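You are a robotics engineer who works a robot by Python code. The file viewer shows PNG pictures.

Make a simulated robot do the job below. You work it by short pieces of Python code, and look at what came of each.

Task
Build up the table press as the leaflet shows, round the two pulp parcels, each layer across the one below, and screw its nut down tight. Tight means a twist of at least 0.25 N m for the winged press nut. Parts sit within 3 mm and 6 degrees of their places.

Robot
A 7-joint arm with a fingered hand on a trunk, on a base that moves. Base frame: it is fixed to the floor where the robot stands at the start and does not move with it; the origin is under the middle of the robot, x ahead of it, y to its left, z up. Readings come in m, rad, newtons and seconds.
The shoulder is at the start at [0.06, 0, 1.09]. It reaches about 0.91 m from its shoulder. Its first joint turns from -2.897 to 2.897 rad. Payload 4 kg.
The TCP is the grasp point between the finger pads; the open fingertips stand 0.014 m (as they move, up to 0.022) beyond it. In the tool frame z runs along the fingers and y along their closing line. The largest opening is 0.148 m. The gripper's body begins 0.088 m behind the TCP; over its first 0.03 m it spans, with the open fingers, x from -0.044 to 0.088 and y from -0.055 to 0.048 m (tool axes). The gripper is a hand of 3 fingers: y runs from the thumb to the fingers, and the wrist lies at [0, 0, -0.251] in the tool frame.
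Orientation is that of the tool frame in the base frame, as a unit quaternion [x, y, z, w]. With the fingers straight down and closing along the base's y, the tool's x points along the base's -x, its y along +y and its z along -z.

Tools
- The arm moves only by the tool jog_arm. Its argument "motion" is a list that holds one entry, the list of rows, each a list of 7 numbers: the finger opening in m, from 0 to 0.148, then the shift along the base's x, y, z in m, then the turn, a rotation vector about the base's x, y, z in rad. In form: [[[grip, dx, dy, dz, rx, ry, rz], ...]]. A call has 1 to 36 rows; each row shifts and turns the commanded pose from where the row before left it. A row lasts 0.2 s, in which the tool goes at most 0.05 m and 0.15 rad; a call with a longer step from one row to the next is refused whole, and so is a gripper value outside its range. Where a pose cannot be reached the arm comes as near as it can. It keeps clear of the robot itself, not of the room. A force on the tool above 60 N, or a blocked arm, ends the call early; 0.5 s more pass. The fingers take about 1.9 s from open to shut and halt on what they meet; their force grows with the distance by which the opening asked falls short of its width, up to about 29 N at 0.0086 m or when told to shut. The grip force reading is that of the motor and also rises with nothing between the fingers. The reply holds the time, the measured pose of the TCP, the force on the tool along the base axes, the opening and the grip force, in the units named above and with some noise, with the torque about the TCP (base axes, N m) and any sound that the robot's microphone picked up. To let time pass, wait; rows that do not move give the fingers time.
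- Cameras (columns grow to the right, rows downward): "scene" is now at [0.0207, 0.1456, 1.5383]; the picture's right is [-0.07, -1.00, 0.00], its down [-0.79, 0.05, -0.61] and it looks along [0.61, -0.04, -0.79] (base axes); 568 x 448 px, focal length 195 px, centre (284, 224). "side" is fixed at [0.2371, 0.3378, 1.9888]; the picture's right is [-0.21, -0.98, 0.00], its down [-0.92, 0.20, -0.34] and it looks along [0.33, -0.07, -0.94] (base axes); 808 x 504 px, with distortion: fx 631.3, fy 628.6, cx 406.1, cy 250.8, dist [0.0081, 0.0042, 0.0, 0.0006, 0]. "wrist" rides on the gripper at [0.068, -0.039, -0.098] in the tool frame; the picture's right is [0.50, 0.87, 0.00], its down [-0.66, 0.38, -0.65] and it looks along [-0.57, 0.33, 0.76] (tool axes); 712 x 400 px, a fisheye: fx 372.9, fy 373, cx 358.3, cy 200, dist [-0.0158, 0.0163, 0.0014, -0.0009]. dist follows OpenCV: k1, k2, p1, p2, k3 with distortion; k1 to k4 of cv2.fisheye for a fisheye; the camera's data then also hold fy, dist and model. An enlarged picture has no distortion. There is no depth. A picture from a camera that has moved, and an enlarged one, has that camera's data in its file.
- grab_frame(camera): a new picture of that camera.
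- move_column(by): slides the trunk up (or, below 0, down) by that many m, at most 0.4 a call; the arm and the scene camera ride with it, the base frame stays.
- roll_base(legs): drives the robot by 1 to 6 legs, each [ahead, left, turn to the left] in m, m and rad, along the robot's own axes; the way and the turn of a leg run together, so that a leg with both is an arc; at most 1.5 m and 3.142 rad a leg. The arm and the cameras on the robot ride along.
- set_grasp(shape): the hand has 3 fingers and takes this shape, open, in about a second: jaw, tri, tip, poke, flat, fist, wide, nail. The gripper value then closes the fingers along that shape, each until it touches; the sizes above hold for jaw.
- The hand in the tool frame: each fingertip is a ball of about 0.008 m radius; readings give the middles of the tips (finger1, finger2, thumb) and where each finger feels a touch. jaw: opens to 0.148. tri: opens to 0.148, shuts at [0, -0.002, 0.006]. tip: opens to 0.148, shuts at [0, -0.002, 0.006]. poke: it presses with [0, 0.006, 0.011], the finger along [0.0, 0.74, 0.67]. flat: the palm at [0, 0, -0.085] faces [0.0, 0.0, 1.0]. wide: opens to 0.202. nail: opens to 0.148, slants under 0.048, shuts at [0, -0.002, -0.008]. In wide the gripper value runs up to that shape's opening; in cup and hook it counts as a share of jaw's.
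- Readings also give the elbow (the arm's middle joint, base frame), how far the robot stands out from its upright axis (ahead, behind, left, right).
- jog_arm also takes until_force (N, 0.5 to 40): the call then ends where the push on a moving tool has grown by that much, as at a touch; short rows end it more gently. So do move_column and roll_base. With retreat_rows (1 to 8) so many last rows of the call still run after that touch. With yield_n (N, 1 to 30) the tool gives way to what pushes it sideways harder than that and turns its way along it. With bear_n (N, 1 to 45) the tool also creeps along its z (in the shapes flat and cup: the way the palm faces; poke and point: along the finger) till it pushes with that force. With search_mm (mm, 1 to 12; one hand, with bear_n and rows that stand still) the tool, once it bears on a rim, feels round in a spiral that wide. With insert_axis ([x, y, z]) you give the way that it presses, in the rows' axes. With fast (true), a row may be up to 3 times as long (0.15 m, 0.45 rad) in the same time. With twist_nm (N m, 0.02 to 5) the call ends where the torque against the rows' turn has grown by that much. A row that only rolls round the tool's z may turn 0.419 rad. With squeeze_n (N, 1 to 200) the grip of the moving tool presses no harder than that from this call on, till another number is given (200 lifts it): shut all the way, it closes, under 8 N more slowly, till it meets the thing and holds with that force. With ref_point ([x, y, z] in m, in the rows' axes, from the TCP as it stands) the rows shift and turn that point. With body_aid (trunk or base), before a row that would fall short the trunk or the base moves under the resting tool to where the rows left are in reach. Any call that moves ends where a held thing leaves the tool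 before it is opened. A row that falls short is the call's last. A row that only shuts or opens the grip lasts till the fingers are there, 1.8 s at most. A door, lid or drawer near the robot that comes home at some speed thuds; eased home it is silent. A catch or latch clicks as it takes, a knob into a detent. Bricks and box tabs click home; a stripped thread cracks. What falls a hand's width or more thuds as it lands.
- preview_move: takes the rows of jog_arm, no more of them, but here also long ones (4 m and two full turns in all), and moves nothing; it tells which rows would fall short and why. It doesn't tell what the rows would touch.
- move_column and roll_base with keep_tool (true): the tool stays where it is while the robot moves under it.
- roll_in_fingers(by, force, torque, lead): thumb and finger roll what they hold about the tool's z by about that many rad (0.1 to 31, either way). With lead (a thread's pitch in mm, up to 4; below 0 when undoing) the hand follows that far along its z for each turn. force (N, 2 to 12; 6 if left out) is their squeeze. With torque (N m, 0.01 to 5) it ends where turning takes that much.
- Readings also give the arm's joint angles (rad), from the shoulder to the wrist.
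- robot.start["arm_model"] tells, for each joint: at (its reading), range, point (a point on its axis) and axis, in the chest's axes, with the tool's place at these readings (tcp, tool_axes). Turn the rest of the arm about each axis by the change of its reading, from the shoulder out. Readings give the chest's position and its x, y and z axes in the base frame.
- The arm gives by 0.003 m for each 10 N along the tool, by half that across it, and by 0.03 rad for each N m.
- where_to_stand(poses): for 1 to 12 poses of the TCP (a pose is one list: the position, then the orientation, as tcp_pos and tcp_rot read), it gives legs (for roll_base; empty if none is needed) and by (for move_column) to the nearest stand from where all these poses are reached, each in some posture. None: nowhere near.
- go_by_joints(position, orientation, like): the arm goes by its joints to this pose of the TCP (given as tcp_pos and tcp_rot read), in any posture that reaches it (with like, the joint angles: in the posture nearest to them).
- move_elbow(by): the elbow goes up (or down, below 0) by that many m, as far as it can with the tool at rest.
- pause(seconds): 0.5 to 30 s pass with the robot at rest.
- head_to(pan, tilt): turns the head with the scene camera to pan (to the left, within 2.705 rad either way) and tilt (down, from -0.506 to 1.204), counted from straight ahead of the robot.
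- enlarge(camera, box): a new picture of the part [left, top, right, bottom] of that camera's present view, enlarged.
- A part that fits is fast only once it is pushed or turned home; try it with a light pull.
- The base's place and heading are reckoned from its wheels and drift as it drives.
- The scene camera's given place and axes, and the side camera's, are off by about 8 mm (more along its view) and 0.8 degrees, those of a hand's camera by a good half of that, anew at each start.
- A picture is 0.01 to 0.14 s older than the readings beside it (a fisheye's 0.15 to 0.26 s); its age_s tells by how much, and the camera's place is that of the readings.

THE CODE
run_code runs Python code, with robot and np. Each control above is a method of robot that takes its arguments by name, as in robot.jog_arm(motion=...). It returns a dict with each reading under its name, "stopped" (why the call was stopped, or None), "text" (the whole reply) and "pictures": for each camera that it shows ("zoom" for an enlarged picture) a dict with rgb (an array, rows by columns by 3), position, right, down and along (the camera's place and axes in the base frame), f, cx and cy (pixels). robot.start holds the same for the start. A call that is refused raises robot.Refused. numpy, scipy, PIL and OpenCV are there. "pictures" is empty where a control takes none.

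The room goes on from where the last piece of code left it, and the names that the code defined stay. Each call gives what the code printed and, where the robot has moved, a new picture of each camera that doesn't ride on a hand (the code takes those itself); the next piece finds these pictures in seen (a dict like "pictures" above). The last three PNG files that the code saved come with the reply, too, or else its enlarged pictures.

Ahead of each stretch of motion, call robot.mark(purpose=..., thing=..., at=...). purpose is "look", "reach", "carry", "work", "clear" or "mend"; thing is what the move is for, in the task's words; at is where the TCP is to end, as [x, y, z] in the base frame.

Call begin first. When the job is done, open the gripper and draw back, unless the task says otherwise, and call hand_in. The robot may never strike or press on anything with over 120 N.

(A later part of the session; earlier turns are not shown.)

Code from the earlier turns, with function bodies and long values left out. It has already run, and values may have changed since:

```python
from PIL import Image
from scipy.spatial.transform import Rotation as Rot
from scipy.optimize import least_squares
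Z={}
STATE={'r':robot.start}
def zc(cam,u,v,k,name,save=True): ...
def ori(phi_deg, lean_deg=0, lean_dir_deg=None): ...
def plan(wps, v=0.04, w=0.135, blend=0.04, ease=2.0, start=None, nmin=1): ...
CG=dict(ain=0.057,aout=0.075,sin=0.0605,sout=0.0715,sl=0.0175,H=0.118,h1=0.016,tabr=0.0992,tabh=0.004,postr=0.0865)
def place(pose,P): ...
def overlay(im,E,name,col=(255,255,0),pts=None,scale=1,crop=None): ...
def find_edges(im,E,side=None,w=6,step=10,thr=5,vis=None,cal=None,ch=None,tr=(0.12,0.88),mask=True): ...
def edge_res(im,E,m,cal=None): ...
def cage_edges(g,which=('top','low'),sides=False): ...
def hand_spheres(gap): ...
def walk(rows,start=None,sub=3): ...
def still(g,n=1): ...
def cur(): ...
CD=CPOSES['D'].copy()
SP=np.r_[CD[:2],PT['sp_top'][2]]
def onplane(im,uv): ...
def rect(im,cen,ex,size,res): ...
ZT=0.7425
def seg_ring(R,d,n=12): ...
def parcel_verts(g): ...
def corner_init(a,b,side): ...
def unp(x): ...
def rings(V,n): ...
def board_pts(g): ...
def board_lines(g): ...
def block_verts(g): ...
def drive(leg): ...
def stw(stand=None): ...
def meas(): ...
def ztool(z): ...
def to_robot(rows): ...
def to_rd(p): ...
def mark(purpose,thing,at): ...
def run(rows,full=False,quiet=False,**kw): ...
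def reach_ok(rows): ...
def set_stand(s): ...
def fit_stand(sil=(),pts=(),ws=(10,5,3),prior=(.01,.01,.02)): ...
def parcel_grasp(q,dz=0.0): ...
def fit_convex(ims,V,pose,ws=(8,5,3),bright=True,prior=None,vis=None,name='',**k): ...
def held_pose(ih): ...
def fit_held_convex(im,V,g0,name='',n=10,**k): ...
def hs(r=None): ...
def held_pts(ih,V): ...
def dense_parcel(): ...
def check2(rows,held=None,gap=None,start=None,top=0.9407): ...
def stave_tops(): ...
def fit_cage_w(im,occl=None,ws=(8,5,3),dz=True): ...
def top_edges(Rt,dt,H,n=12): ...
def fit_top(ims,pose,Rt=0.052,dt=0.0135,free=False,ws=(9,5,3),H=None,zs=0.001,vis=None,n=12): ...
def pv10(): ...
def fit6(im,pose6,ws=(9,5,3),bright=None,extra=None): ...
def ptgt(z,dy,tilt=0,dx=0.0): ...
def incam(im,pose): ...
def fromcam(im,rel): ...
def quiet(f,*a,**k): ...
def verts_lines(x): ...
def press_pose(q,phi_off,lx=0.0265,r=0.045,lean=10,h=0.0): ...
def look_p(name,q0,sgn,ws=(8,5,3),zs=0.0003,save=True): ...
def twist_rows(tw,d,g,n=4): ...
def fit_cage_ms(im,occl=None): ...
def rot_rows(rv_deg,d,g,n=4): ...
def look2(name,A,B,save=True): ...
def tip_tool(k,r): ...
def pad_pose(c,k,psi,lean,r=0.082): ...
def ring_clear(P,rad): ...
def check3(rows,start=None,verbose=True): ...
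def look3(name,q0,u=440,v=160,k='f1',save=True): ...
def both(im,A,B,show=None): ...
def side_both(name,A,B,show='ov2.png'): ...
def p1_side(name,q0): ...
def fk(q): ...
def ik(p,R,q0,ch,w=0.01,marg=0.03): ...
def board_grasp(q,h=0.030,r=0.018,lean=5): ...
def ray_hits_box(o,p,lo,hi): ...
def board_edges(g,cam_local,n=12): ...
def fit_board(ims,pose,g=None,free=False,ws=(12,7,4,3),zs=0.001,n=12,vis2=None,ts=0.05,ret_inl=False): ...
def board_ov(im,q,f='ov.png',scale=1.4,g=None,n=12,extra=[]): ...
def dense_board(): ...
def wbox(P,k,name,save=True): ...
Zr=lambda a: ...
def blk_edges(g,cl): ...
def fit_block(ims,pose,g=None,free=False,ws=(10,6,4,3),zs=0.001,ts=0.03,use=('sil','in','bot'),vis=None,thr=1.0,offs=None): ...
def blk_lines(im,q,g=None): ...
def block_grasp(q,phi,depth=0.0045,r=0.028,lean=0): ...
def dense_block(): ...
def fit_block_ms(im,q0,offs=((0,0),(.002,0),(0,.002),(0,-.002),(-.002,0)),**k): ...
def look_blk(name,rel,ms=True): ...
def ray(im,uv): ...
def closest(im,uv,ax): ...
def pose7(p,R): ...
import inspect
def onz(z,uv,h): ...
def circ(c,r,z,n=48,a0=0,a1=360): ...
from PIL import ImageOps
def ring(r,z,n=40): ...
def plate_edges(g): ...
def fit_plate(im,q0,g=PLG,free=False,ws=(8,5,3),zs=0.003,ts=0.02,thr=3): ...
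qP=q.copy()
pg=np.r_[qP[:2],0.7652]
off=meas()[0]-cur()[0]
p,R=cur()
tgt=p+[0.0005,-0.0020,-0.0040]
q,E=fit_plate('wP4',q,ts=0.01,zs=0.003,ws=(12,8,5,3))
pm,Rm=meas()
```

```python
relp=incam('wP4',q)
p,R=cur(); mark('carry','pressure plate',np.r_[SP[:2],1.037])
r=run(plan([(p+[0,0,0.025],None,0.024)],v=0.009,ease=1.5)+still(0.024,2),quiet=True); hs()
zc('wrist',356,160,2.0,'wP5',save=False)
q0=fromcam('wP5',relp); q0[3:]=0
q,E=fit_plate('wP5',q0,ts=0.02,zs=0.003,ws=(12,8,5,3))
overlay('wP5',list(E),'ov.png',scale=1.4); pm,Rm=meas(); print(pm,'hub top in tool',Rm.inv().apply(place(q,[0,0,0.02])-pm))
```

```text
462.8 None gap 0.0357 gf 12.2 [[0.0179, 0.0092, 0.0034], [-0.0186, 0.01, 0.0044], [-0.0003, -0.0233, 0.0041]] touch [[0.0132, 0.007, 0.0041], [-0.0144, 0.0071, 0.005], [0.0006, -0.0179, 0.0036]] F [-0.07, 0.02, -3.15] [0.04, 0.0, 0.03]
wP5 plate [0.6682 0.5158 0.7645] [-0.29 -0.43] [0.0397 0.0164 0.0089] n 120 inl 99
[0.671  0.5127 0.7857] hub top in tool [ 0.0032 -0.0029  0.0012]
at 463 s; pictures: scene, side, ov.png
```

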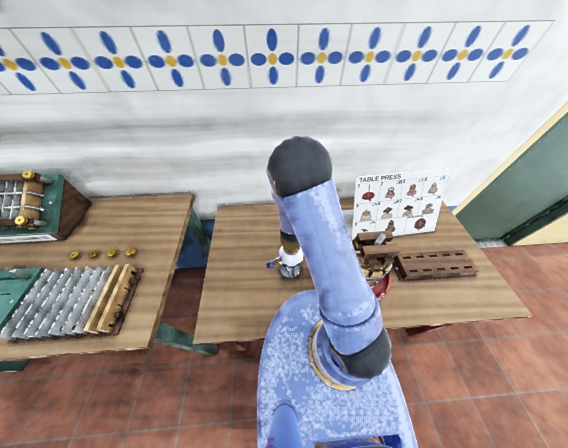

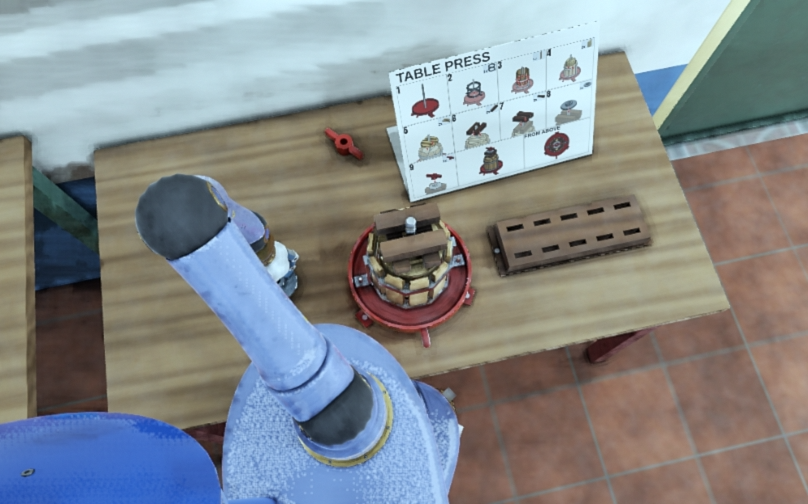

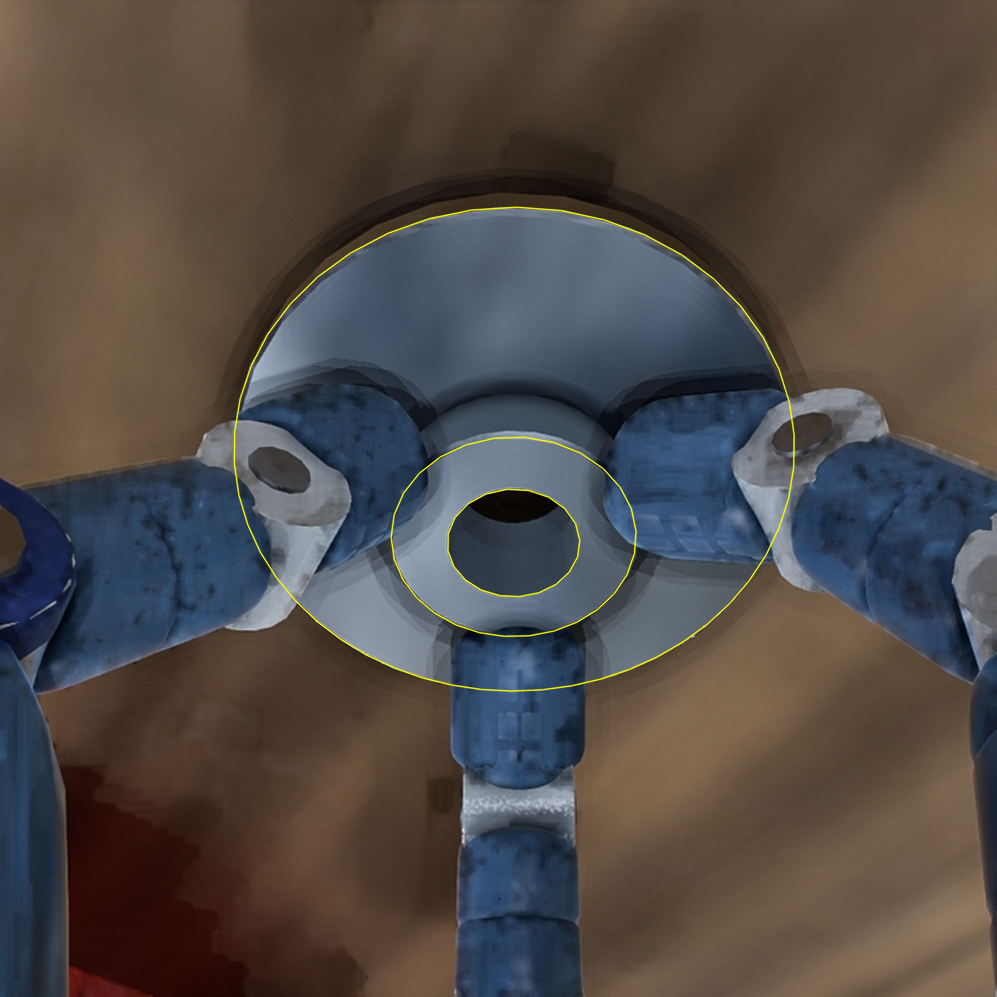

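```python
relp=incam('wP5',q)
ihP=(np.array([0.0024,-0.0023,0.0212]),Rot.from_euler('x',180,degrees=True))
Rt=ori(0); S4=np.r_[SP[:2]+[-0.0007,-0.0006],0]
hov=np.r_[S4[:2],SP[2]+0.011]-Rt.apply(ihP[0]); print(hov)
H=np.concatenate([ring(0.04,0)[:,0],ring(0.025,0)[:,0],ring(0.01,0)[:,0]])+ihP[0]
p,R=cur()
rows=plan([(p+[0,-0.005,0.10],None,0.024),(np.array([0.655,0.44,1.085]),Rt,0.024),(hov+[0,0.012,0.022],Rt,0.024),(hov,Rt,0.024)],v=[0.028,0.034,0.03,0.012],blend=[0.05,0.09,0.02],ease=2.5)
o=check2(rows,H,gap=0.036,top=1.0147); print(o[-14:].round(4))
if reach_ok(rows) and o[:,2:].min()>0.008:
    r=run(rows); hs(); print(meas()[0]-hov)
def look_pl(name,rel):
    zc('wrist',356,130,1.7,name,save=False); q0=fromcam(name,rel); q0[3:]=0
    q,E=fit_plate(name,q0,ts=0.02,zs=0.003,ws=(8,5,3)); cg=fit_cage_ms(name); d=(cg-CD)[:3]
    overlay(name,list(E)+list(place(cg,cage_edges(CG)))[:20],'ov.png',scale=1.4); rl=q[:3]-d-np.r_[SP[:2]+[0,-0.0006],0]
    print('plate bottom centre rel spindle',rl); return q,rl
q,rl=look_pl('wP6',relp)
```

```text
[0.629  0.2469 1.083 ]
20 rows; least hand-spindle, hand-stack, held-spindle, held-stack [0.0232 0.0546 0.0111 0.0471] at [19 19 19 19]
[[0.1802 0.1043 0.1919 0.1149]
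 [0.1704 0.0945 0.1809 0.1039]
 [0.1591 0.0912 0.1693 0.0923]
 [0.1469 0.0857 0.1523 0.0758]
 [0.1314 0.0769 0.129  0.0611]
 [0.1126 0.069  0.1042 0.0539]
 [0.0921 0.0653 0.0782 0.0528]
 [0.0687 0.0651 0.0523 0.0572]
 [0.0489 0.0685 0.0322 0.061 ]
 [0.0397 0.0717 0.0292 0.0642]
 [0.0364 0.0708 0.0272 0.0633]
 [0.0304 0.0628 0.0192 0.0553]
 [0.025  0.0566 0.0131 0.0491]
 [0.0232 0.0546 0.0111 0.0471]]
t 467.1 stop None | tcp [0.627  0.2441 1.0832] phi 0.16 zaxis [-0.0043  0.0071 -1.    ] | F [-0.1, 0.1, -3.0] M [-0.04, 0.0, -0.01] gap 0.0355 gf 12.0
467.1 None gap 0.0355 gf 12.0 [[0.0178, 0.0116, 0.0046], [-0.0186, 0.01, 0.0044], [-0.0003, -0.0233, 0.0041]] touch [[0.0138, 0.0072, 0.0034], [-0.0129, 0.0069, 0.0037], [0.0012, -0.018, 0.0044]] F [-0.1, 0.1, -3.0] [-0.04, 0.0, -0.01]
[0.0006 0.0007 0.0002]
wP6 plate [0.6263 0.2488 1.0613] [-1.3  -0.56] [0.0397 0.0164 0.0089] n 121 inl 110
wP6 frame seen - model [-0.0012 -0.0012 -0.0001 -0.0016] inl 52
plate bottom centre rel spindle [0.0001 0.0007 1.0614]
at 467 s; pictures: scene, side, ov.png
```

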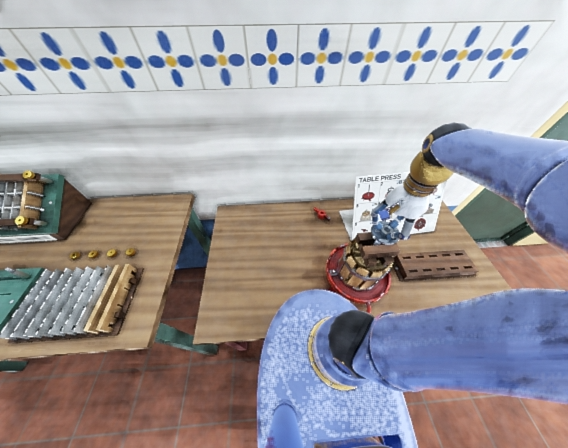

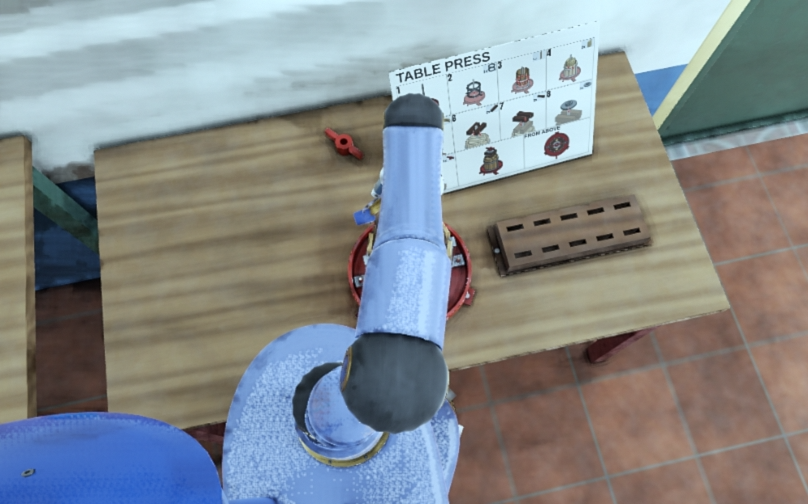

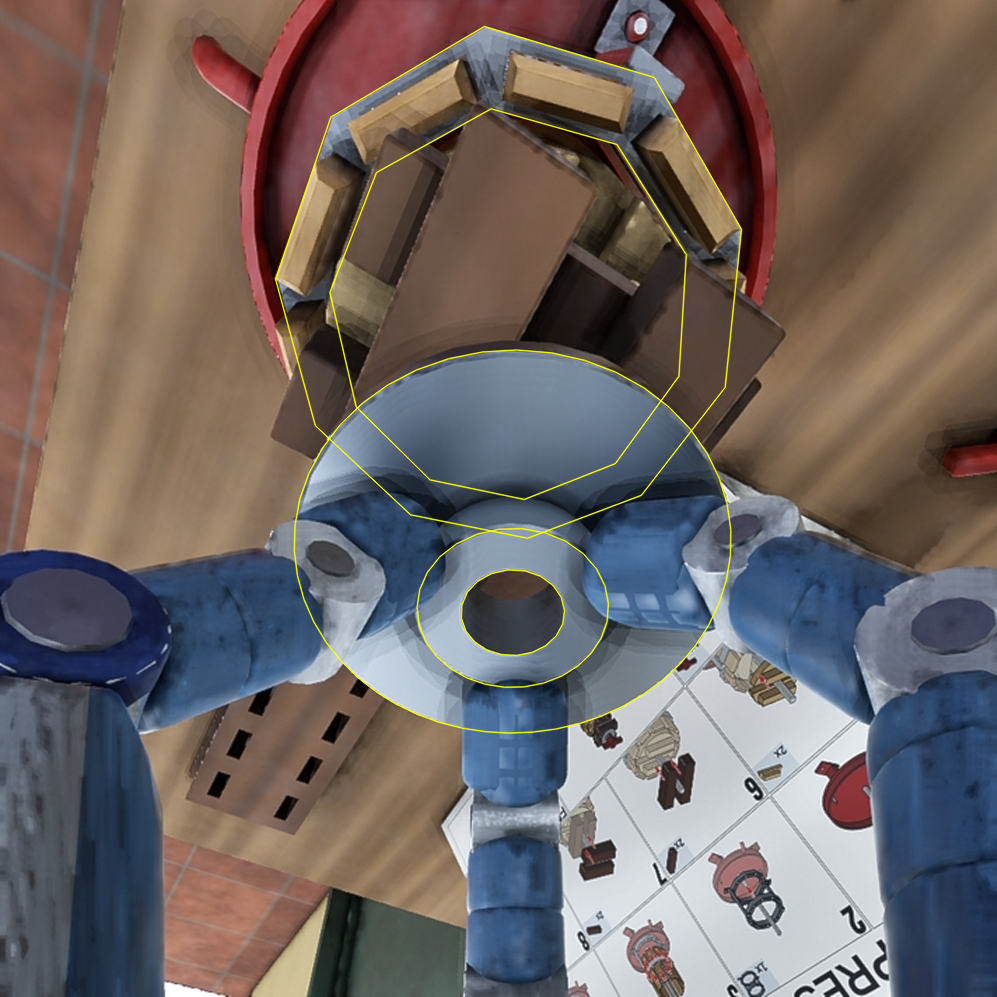

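```python
for i in range(3): q,rl=look_pl('wP6%d'%i,relp)
for nm in ['wP6','wP60']:
  qq,_=quiet(fit_plate,nm,np.r_[fromcam(nm,relp)[:3],0,0,0],ts=0.02,zs=0.003)
  for sx,x in ((-1,-0.0252),(1,0.0250)):
    q0=np.r_[SP[0]-0.0012+x,SP[1]-0.0018,0.9885,np.radians(91.2),0,0]
    c=[quiet(fit_block,[nm],q0+np.r_[dx,dy,0,0,0,0],zs=0.0003,ws=(4,3,2.5),ts=0.002,vis=lambda p,tc:np.hypot(*((tc+(p-tc)*(tc[2]-1.065)/(tc[2]-p[2]))[:2]-qq[:2]))>0.044) for dx in (-.001,0,.001) for dy in (-.001,0,.001)]
    b,_,inl=max(c,key=lambda a:a[2]); print(nm,sx,inl,'plate - spindle by block',qq[:2]-(b[:2]-[x,-0.0006]),b[2])
zc('scene',385,238,6,'cP6')
```

```text
wP60 plate [0.6263 0.2488 1.0613] [-1.28 -0.55] [0.0397 0.0164 0.0089] n 124 inl 112
wP60 frame seen - model [-0.0012 -0.0012 -0.0002 -0.0016] inl 52
plate bottom centre rel spindle [0.0001 0.0008 1.0615]
wP61 plate [0.6263 0.2488 1.0613] [-1.28 -0.55] [0.0397 0.0164 0.0089] n 123 inl 112
wP61 frame seen - model [-0.0012 -0.0012 -0.0001 -0.0016] inl 52
plate bottom centre rel spindle [0.0001 0.0008 1.0615]
wP62 plate [0.6263 0.2488 1.0613] [-1.28 -0.55] [0.0397 0.0164 0.0089] n 122 inl 111
wP62 frame seen - model [-0.0012 -0.0012 -0.0002 -0.0016] inl 52
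plate bottom centre rel spindle [0.0001 0.0008 1.0615]
wP6 -1 41 plate - spindle by block [0.0002 0.0006] 0.9884974097599206
wP6 1 25 plate - spindle by block [-0.0001  0.0007] 0.9884710933360956
wP60 -1 41 plate - spindle by block [0.0002 0.0006] 0.9884975982613413
wP60 1 24 plate - spindle by block [-0.0002  0.0007] 0.9884702887797558
at 467 s; pictures: ov.png, cP6.png
```

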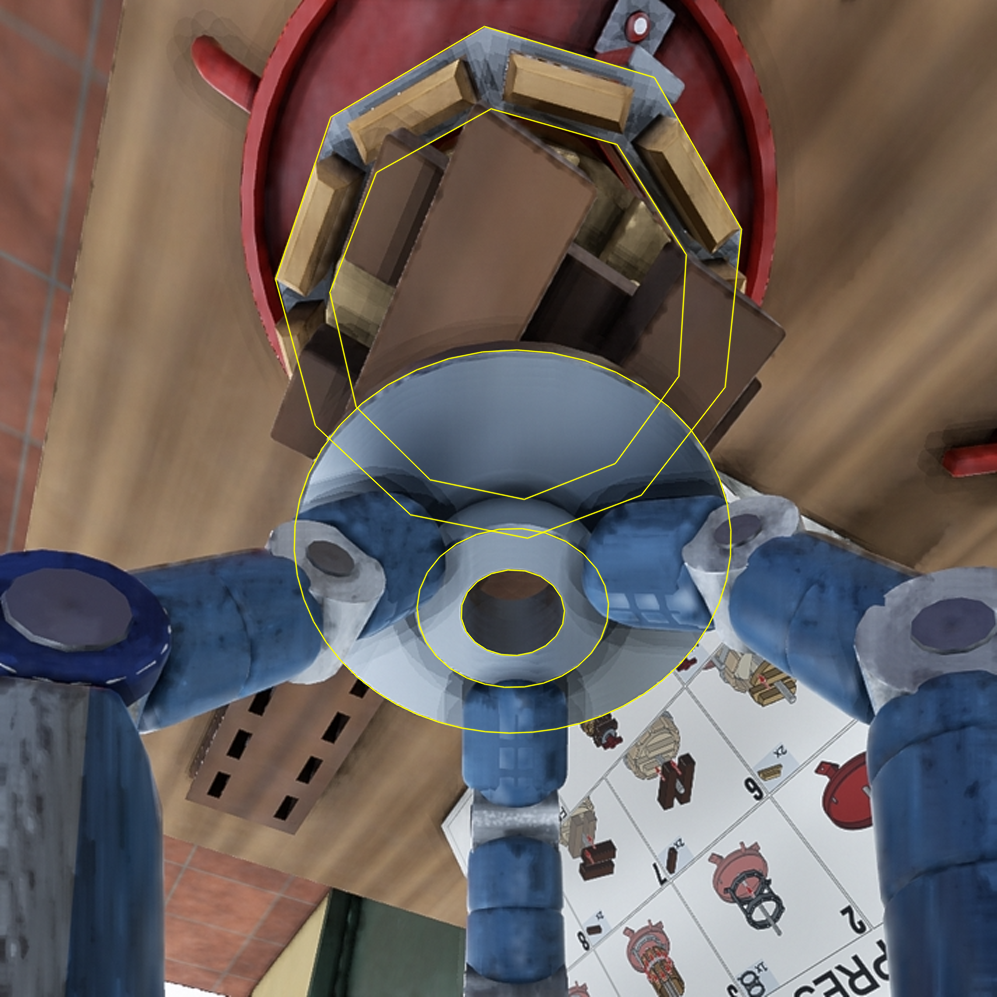

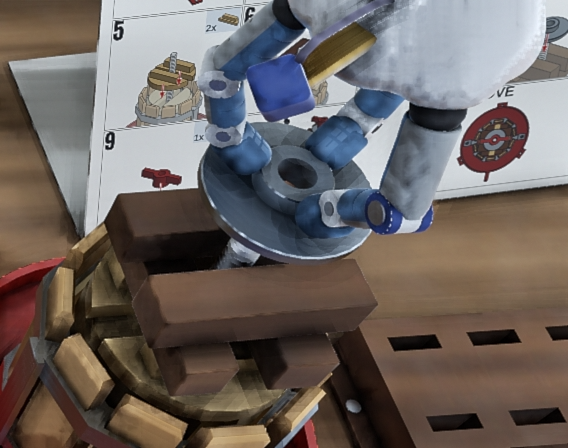

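```python
p,R=cur()
rows=plan([(p+[0,-0.0005,-0.007],None,0.024),(p+[0,-0.0005,-0.017],None,0.024),(p+[0,-0.0005,-0.042],None,0.024)],v=[0.004,0.003,0.005],blend=0.002,ease=1)
r=run(rows,until_force=3); hs(); print(meas()[0])
q,rl=look_pl('wP7',relp)
```

```text
t 469.9 stop None | tcp [0.6262 0.2435 1.0413] phi 0.16 zaxis [-0.0043  0.0071 -1.    ] | F [0.2, -0.7, -3.0] M [-0.01, -0.03, 0.0] gap 0.0355 gf 11.9
469.9 None gap 0.0355 gf 11.9 [[0.019, 0.0102, 0.0046], [-0.0186, 0.01, 0.0044], [-0.0003, -0.0233, 0.0041]] touch [[0.014, 0.0065, 0.0043], [-0.0127, 0.0066, 0.0041], [0.0015, -0.0181, 0.0049]] F [0.2, -0.7, -3.0] [-0.01, -0.03, 0.0]
[0.6288 0.247  1.0413]
wP7 plate [0.6246 0.2486 1.0187] [-1.12 -0.52] [0.0397 0.0164 0.0089] n 110 inl 96
wP7 frame seen - model [-0.0014  0.0003 -0.0003  0.0002] inl 39
plate bottom centre rel spindle [-0.0014 -0.0009  1.019 ]
at 470 s; pictures: scene, side, ov.png
```

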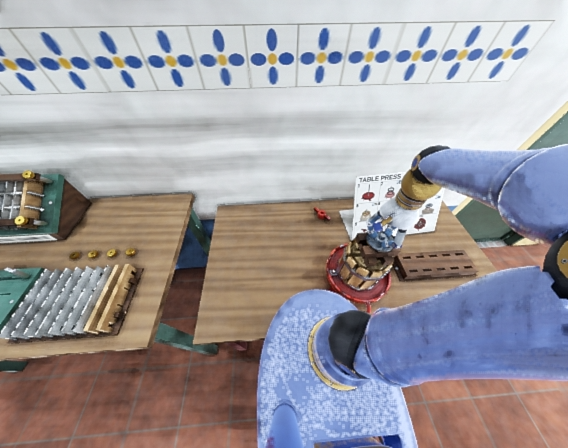

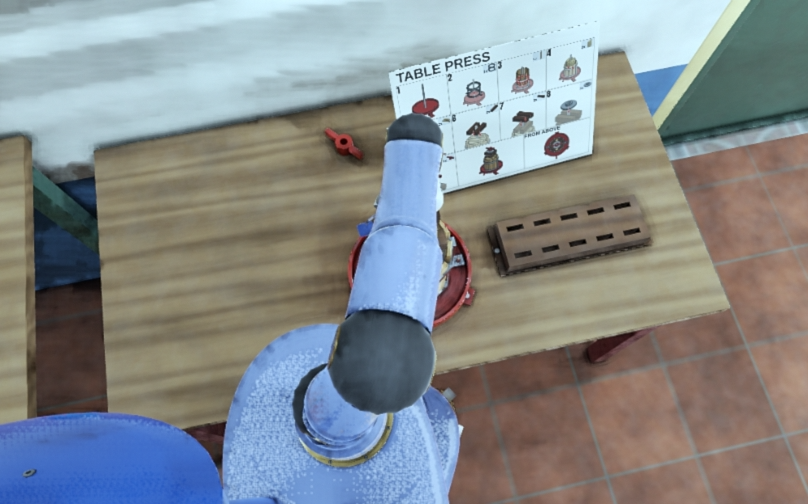

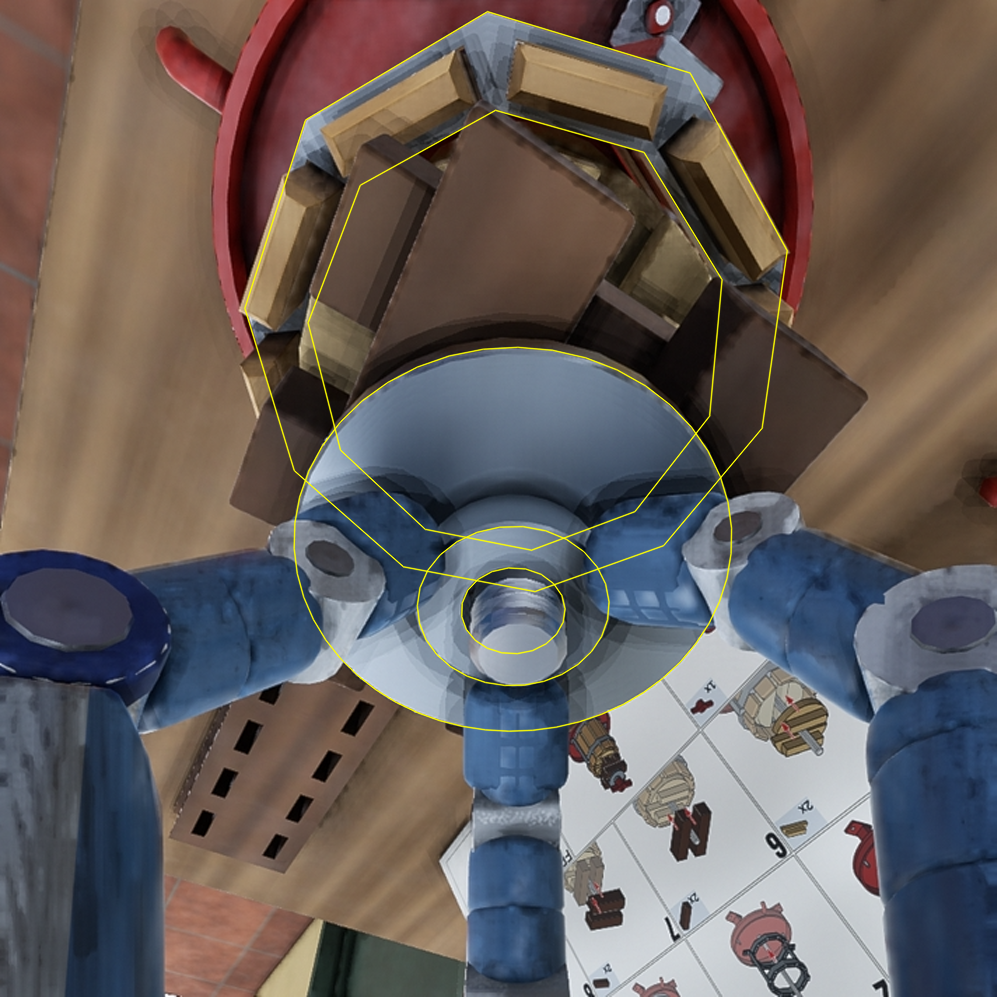

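```python
p,R=cur(); tgt=p+[0.0005,0,-0.0045]
r=run(plan([(tgt,None,0.024)],v=0.0018,ease=1)+still(0.024,2),quiet=True); hs(); print(meas()[0])
q,rl=look_pl('wP8',relp)
zc('side',343,143,10,'sN')
ImageOps.autocontrast(Image.fromarray(Z['sN']['rgb']).resize((1212,760),Image.LANCZOS)).save('sN.png')
```

```text
471.2 None gap 0.0354 gf 12.1 [[0.019, 0.0102, 0.0046], [-0.0186, 0.01, 0.0044], [-0.0003, -0.0233, 0.0041]] touch [[0.0145, 0.0071, 0.0036], [-0.0138, 0.0068, 0.0043], [0.0012, -0.0179, 0.0034]] F [0.04, 0.09, -2.98] [0.02, 0.0, 0.02]
[0.6289 0.2466 1.0366]
wP8 plate [0.6275 0.2491 1.0157] [-0.01 -0.14] [0.0397 0.0164 0.0089] n 114 inl 89
wP8 frame seen - model [0.0007 0.0004 0.0011 0.0001] inl 38
plate bottom centre rel spindle [-0.0007 -0.0005  1.0146]
at 471 s; pictures: scene, side, ov.png, sN.png
```

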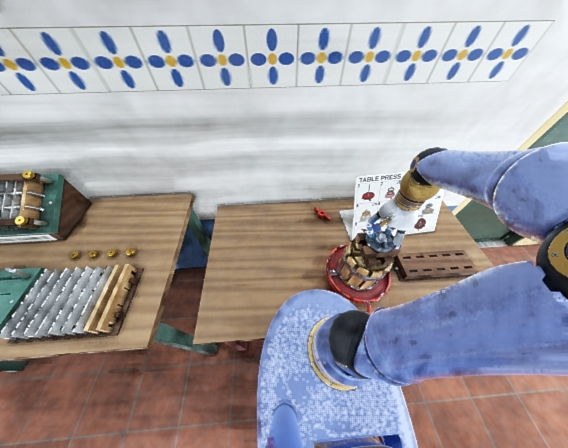

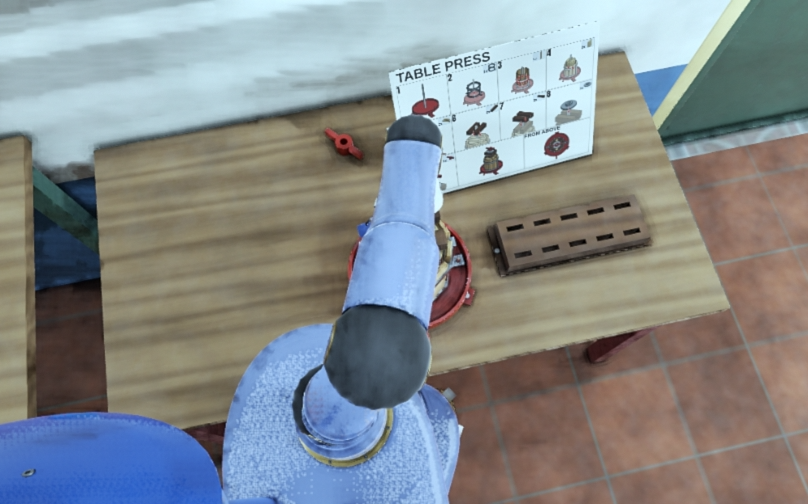

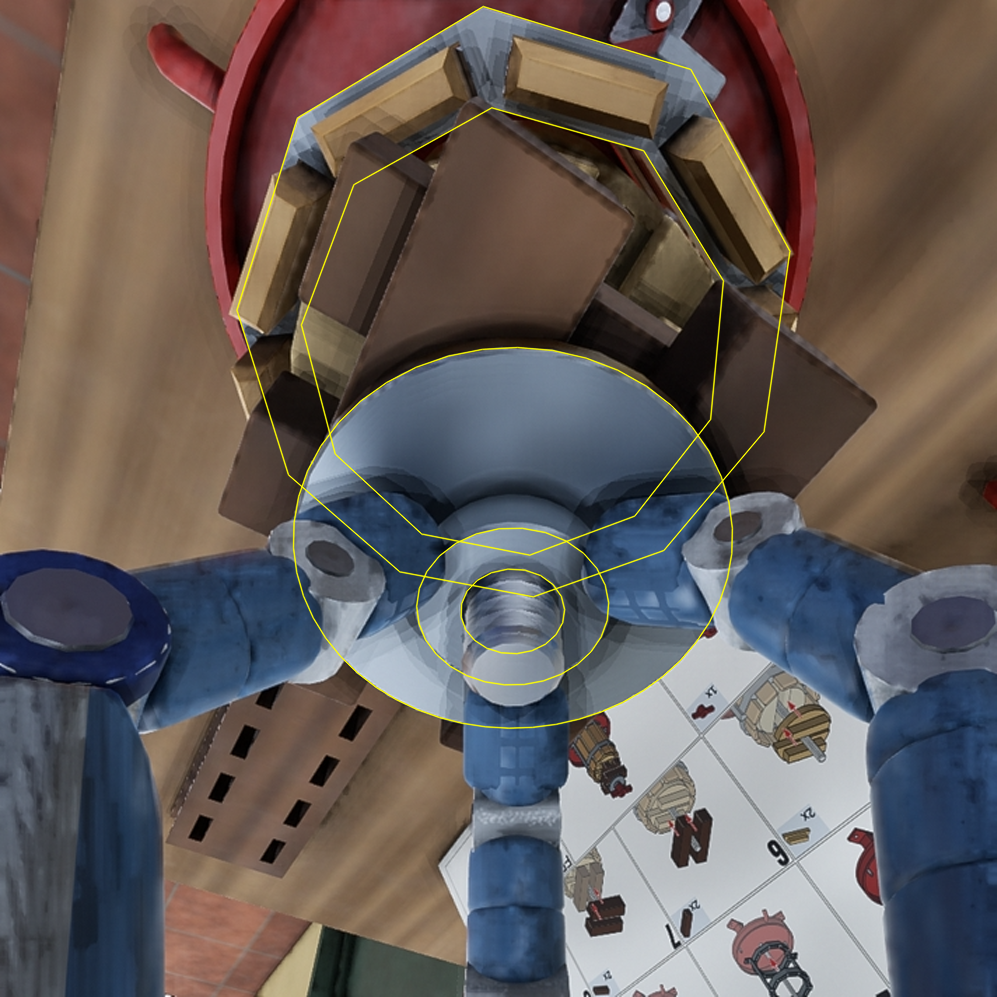

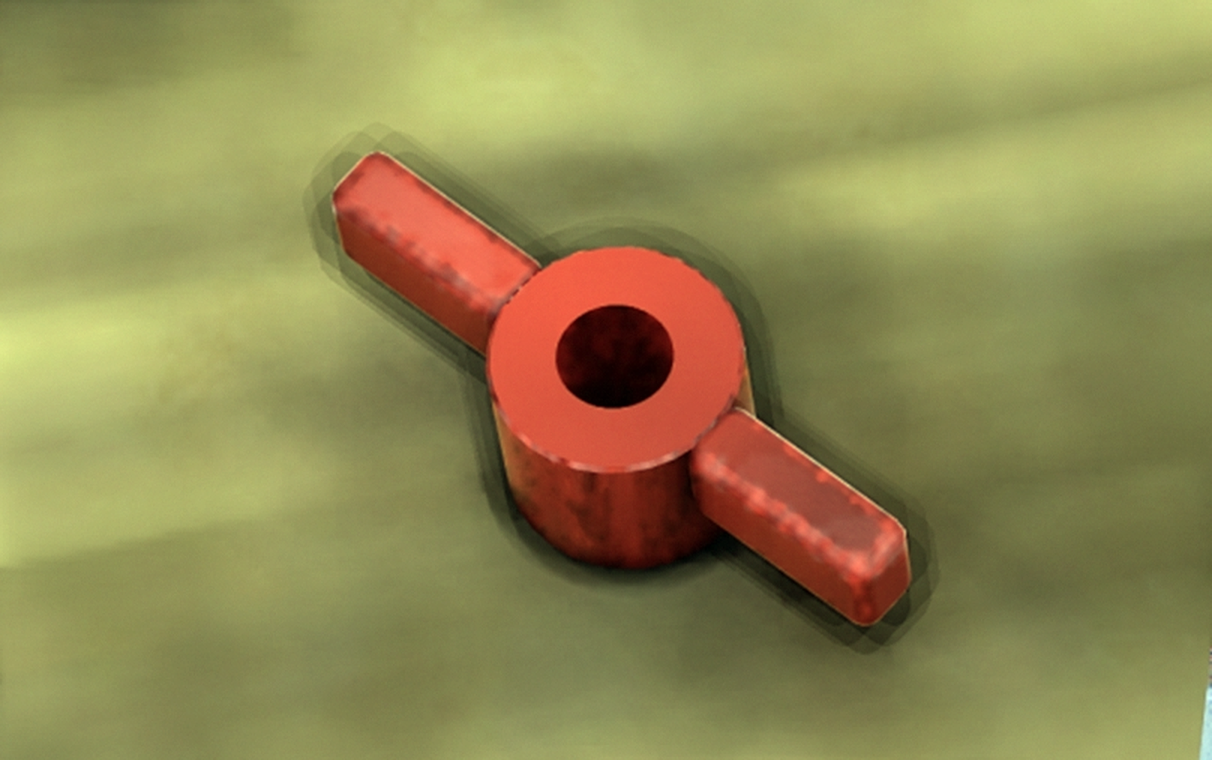

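```python
for i in range(3):
    p,R=cur(); r=run([[0.024,0,0,-0.0007,0,0,0]]*2+still(0.024,2),quiet=True); hs(); print(meas()[0])
    if r['mean force'][2]>-1.2: break
q,rl=look_pl('wP9',relp)
```

```text
472.1 None gap 0.0355 gf 12.0 [[0.019, 0.0102, 0.0046], [-0.0186, 0.01, 0.0044], [-0.0003, -0.0233, 0.0041]] touch [[0.0131, 0.007, 0.0041], [-0.0136, 0.0064, 0.0039], [0.0009, -0.0179, 0.0043]] F [-1.61, 0.12, 0.4] [0.01, 0.01, 0.01]
[0.6292 0.2466 1.0362]
wP9 plate [0.6275 0.2493 1.0155] [-0.12 -0.1 ] [0.0397 0.0164 0.0089] n 111 inl 91
wP9 frame seen - model [ 0.0005  0.0003  0.0002 -0.0005] inl 43
plate bottom centre rel spindle [-0.0004 -0.0004  1.0153]
at 472 s; pictures: scene, side, ov.png
```

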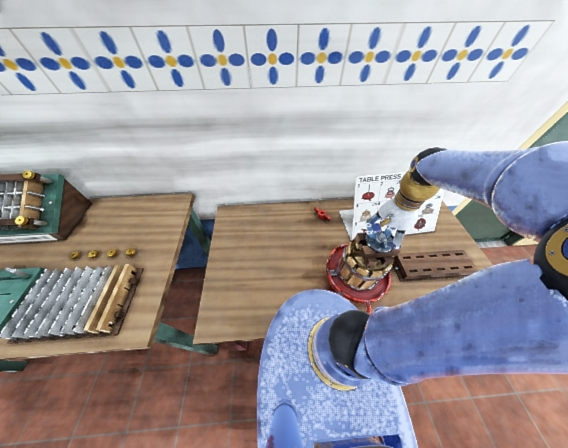

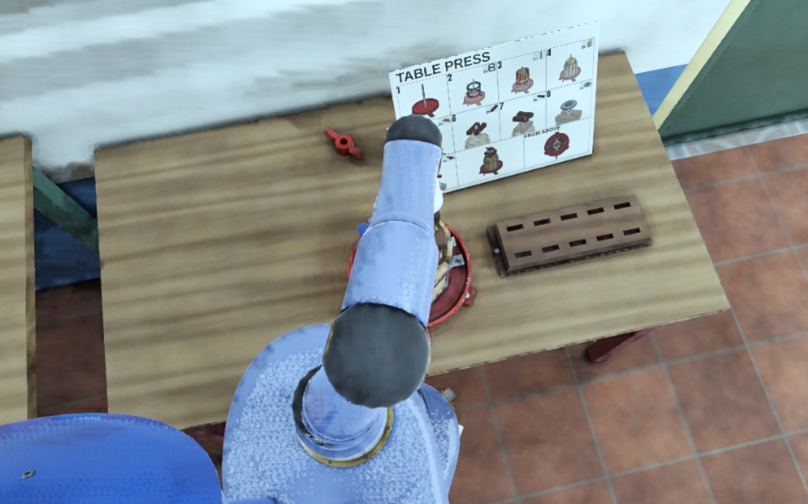

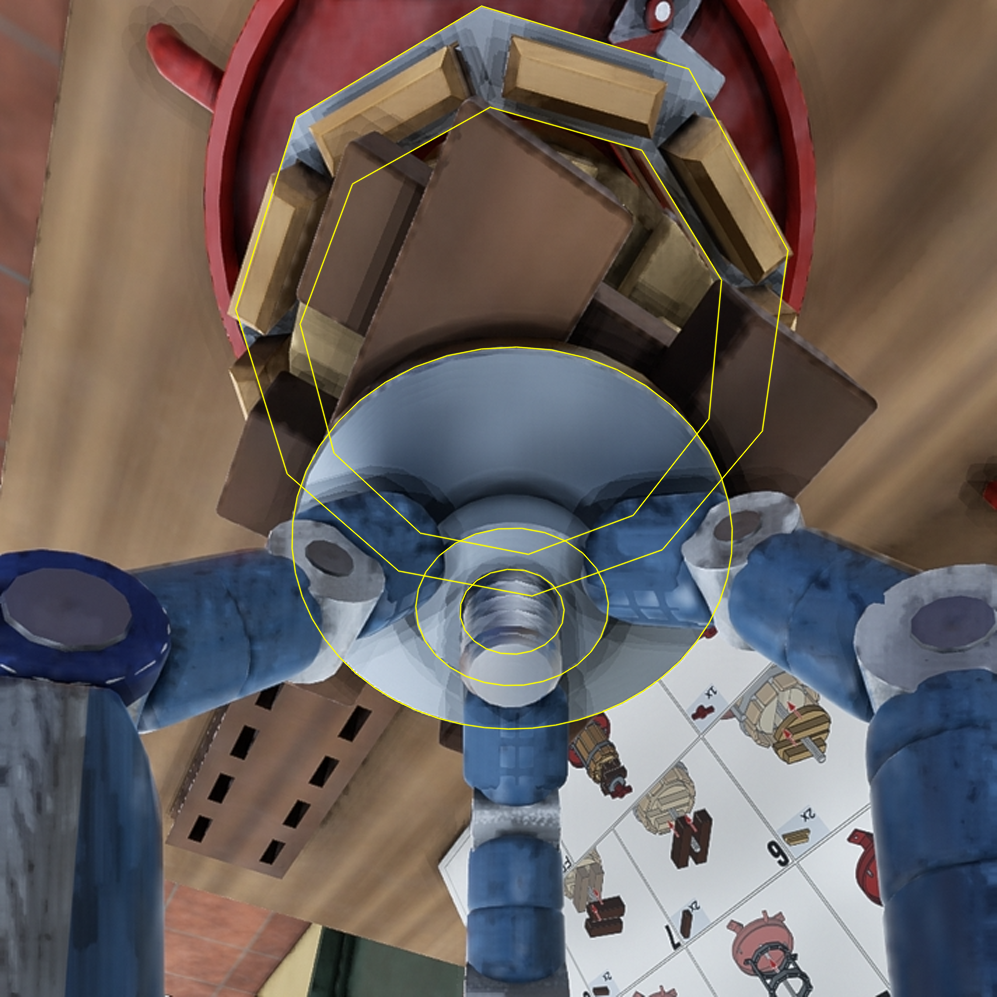

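```python
r=STATE['r']; print(r['joint angles'],r["joints allow a turn about the tool's z of"],r['elbow'],r['trunk travel left (down, up)'])
print([ (j['range']) for j in robot.start['arm_model']['joints']] if 'joints' in robot.start['arm_model'] else robot.start['arm_model'])
zc('side',400,140,3,'sLf')
print([onz('s_all',uv,ZT) for uv in [(411,201),(388,128)]])
def roll(deg,g,step=0.40,dz=0):
    n=int(np.ceil(abs(np.radians(deg))/step)); return [[g,0,0,dz/n,0,0,np.radians(deg)/n]]*n
for a in (140,160,175):
    rows=[[0.05,0,0,0.035,0,0,0]]+roll(a,0.05)+roll(-365,0.05)
    print(a,len(rows),robot.preview_move(motion=[to_robot(rows)])['text'][:600])
```

```text
[-0.929, -0.22, -1.374, 2.168, -0.248, 1.038, -0.314] [3.491, -3.665] [0.3486, 0.3419, 1.4209] [-0.528, 0.062]
{'at': [-0.61017, -0.08116, -0.72484, 1.92283, -0.05637, 1.27968, -1.66784], 'range': [[-2.86234, 2.86234], [-1.46608, 2.05949], [-2.56563, 2.56563], [0.03491, 2.56563], [-2.86234, 2.86234], [-2.00713, 2.00713], [-3.00197, 3.00197]], 'point': [[0.06, 0.0, -0.1617], [0.06, -0.0001, 0.0002], [0.0533, -0.0048, 0.1008], [0.0738, -0.0199, 0.3379], [0.1827, -0.0326, 0.3431], [0.3924, -0.053, 0.2801], [0.3924, -0.053, 0.2101]], 'axis': [[0.0, 0.0001, -1.0], [-0.573, 0.8196, 0.0], [-0.0664, -0.0465, 0.9967], [0.1127, 0.9922, 0.0538], [0.9535, -0.0928, -0.2868], [0.0968, 0.9953, -0.0002], [0.0002, -0.0002, -1.0]], 'slides': [False, False, False, False, False, False, False], 'tcp': [0.3924, -0.053, 0.0294], 'tool_axes': [[-1.0, 0.0, -0.0002], [0.0, 1.0, -0.0002], [0.0002, -0.0002, -1.0]]}
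[array([0.8027, 0.2097, 0.7425]), array([0.9911, 0.2213, 0.7425])]
140 24 every row is in reach
fingertips at the last pose, as now bent (base frame): [[0.607, 0.237, 1.066], [0.632, 0.263, 1.066], [0.643, 0.227, 1.066]]
160 24 every row is in reach
fingertips at the last pose, as now bent (base frame): [[0.61, 0.231, 1.066], [0.625, 0.264, 1.066], [0.647, 0.233, 1.066]]
175 25 every row is in reach
fingertips at the last pose, as now bent (base frame): [[0.614, 0.227, 1.066], [0.62, 0.263, 1.066], [0.649, 0.239, 1.066]]
at 472 s; pictures: scene, side, sLf.png
```

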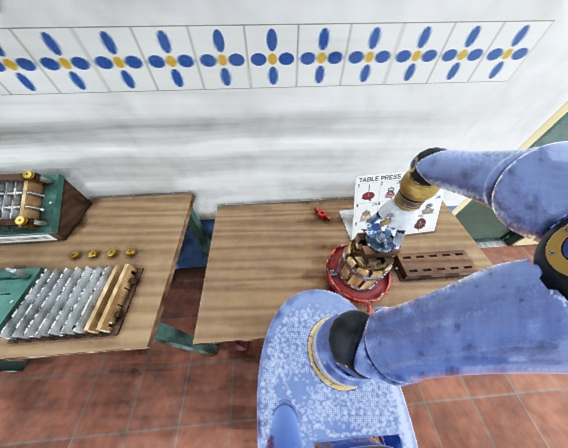

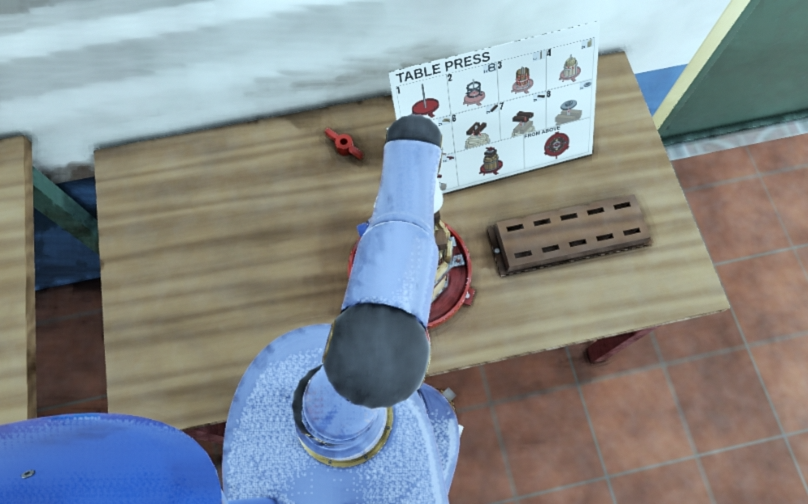

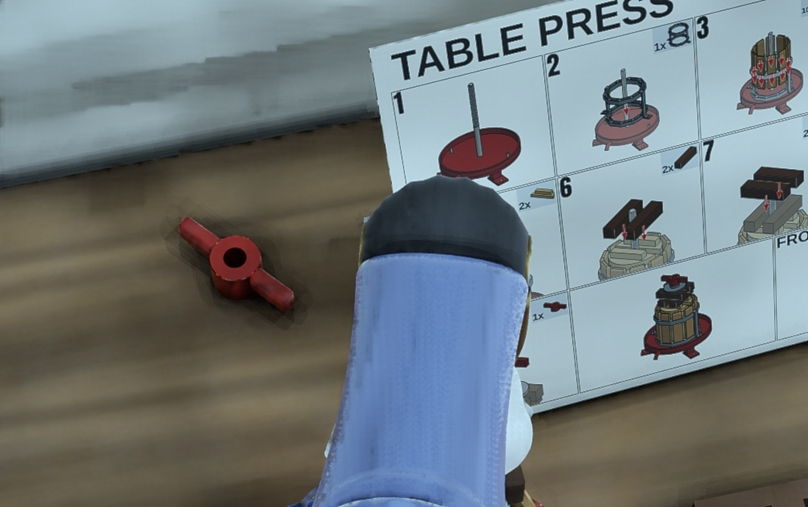

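```python
NG=dict(R=0.019,ri=0.0085,H=0.0275,L=0.052,w=0.006,hw=0.026)
def nut_edges(g):
    E=[ring(g['R'],g['H'],28),ring(g['ri'],g['H'],16)]; W=[]
    for s in (1,-1):
        for t in (1,-1): W.append([[s*(g['R']+0.002),t*g['w'],g['hw']],[s*g['L'],t*g['w'],g['hw']]])
        W.append([[s*g['L'],-g['w'],g['hw']],[s*g['L'],g['w'],g['hw']]])
    return np.concatenate(E+[np.array(W)])
def fit_nut(im,q0,g=None,free=False,ws=(8,5,3),zs=0.003,ts=0.02,thr=2,vis=None):
    g=g or NG; keys=['R','ri','L','w','hw']; x0=np.r_[q0,[g[k] for k in keys]]; x=x0.copy(); pr=np.r_[.01,.01,zs,.1,ts,ts,[0.001 if free else 1e-6]*5]
    E=lambda x:place(x[:6],nut_edges({**g,**dict(zip(keys,x[6:]))}))
    for w in ws:
        m=find_edges(im,E(x),None,w=w,step=7,thr=thr,tr=(0.2,0.8),vis=vis,ch=NCH)
        s=least_squares(lambda x:np.r_[edge_res(im,E(x),m)/1.0,(x-x0)/pr],x,loss='cauchy',f_scale=max(.6,w/6),x_scale=.001); x=s.x
    inl=int((np.abs(s.fun[:-len(x)])<0.9).sum()); print(im,'nut',x[:3],np.degrees(x[3:6]).round(2),x[6:] if free else '','n',len(m),'inl',inl)
    return x[:6],E(x),inl
NCH=None
qN=np.r_[0.9607,0.3261,0.7425,np.radians(39),0,0]
q,E,_=fit_nut('sN',qN,zs=0.00001,ts=0.0001,free=True)
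overlay('sN',list(E)+list(place(q,ring(0.019,0,28))),'ov.png',scale=1.5)
```

```text
sN nut [0.9603 0.326  0.7425] [39.1 -0.   0. ] [0.0189 0.0087 0.0507 0.0054 0.0277] n 132 inl 94
at 472 s; pictures: ov.png
```

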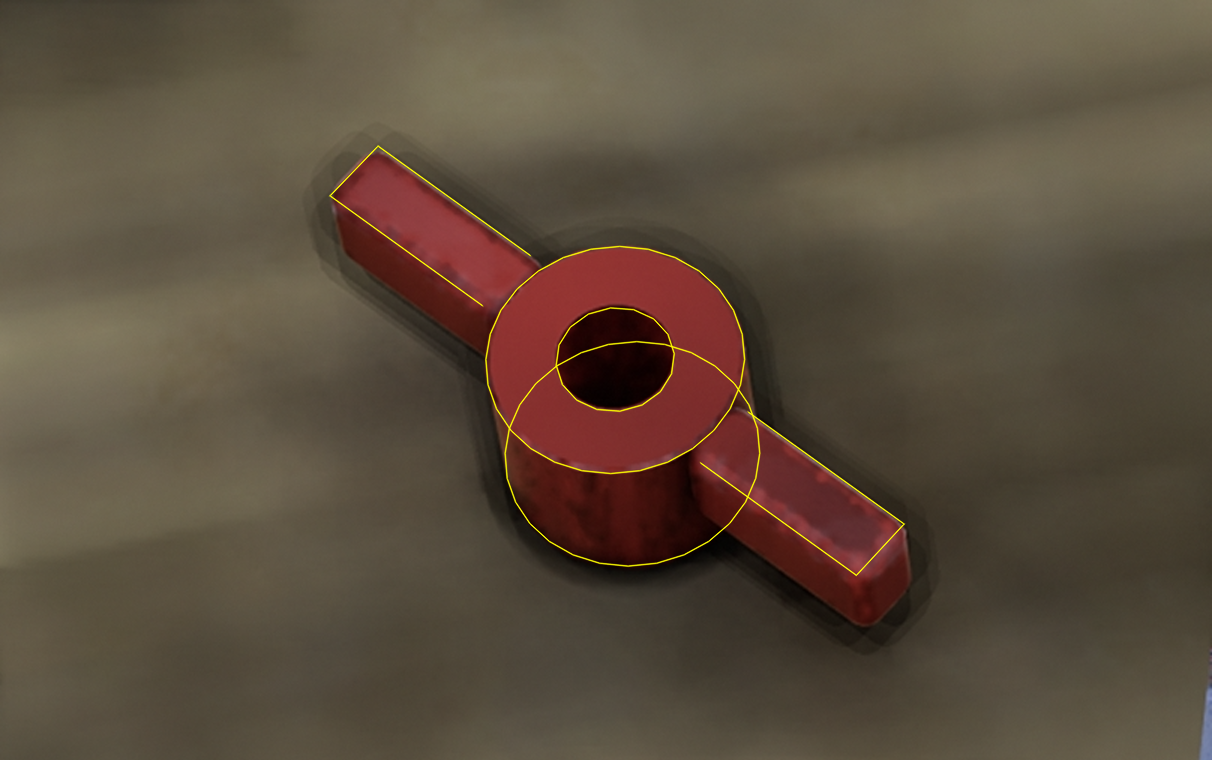

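```python
NG.update(R=0.0189,ri=0.0087,L=0.0508,w=0.0055,hw=0.0276,H=0.0277); qN=q.copy()
p,R=cur(); pg=np.r_[qN[:2],0.7672]; pre=pg+[0,0,0.04]; Rn=ori(np.degrees(qN[3])-90)
rows=plan([(p+[0,0,0.02],None,0.052),(p+[0.003,0.003,0.052],None,0.056),(np.array([0.80,0.365,1.04]),ori(-30),0.066),(pre+[-0.01,0.012,0.07],Rn,0.066),(pre,Rn,0.066)],v=[0.014,0.025,0.04,0.04,0.03],blend=[0.01,0.02,0.09,0.04],ease=1.5)
o=check2(rows,top=1.0235); print(o[:9,:2].round(4))
def leaf_clear(rows,extra=None):
    out=[]
    for p_,R_,g in walk(rows):
        S=hand_spheres(g); P=p_+R_.apply(S[:,:3]); d=np.maximum(np.c_[0.80-P[:,0],P[:,1]-0.222,P[:,2]-1.03],0); out.append((np.linalg.norm(d,axis=1)-S[:,3]).min())
    return min(out)
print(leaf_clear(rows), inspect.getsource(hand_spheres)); print(reach_ok(rows))
```

```text
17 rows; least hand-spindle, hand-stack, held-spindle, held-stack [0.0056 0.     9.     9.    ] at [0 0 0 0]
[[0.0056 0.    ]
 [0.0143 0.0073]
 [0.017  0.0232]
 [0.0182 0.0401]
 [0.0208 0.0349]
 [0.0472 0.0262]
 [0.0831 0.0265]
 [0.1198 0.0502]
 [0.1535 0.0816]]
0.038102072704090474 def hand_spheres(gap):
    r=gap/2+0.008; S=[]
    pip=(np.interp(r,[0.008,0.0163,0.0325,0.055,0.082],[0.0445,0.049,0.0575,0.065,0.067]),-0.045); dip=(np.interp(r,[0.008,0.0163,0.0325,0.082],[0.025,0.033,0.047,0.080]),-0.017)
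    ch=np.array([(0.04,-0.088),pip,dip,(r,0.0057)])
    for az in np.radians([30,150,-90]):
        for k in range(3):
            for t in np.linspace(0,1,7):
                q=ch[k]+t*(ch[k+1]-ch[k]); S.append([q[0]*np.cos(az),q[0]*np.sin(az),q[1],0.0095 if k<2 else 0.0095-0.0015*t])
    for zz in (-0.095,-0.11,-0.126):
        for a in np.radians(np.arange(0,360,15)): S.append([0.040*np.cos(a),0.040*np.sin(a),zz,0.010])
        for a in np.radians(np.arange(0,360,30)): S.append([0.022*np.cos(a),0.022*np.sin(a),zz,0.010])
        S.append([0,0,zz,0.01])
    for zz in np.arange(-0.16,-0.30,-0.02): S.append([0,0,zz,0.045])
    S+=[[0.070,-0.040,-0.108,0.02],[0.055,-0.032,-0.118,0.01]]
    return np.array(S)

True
at 472 s; pictures: scene, side
```

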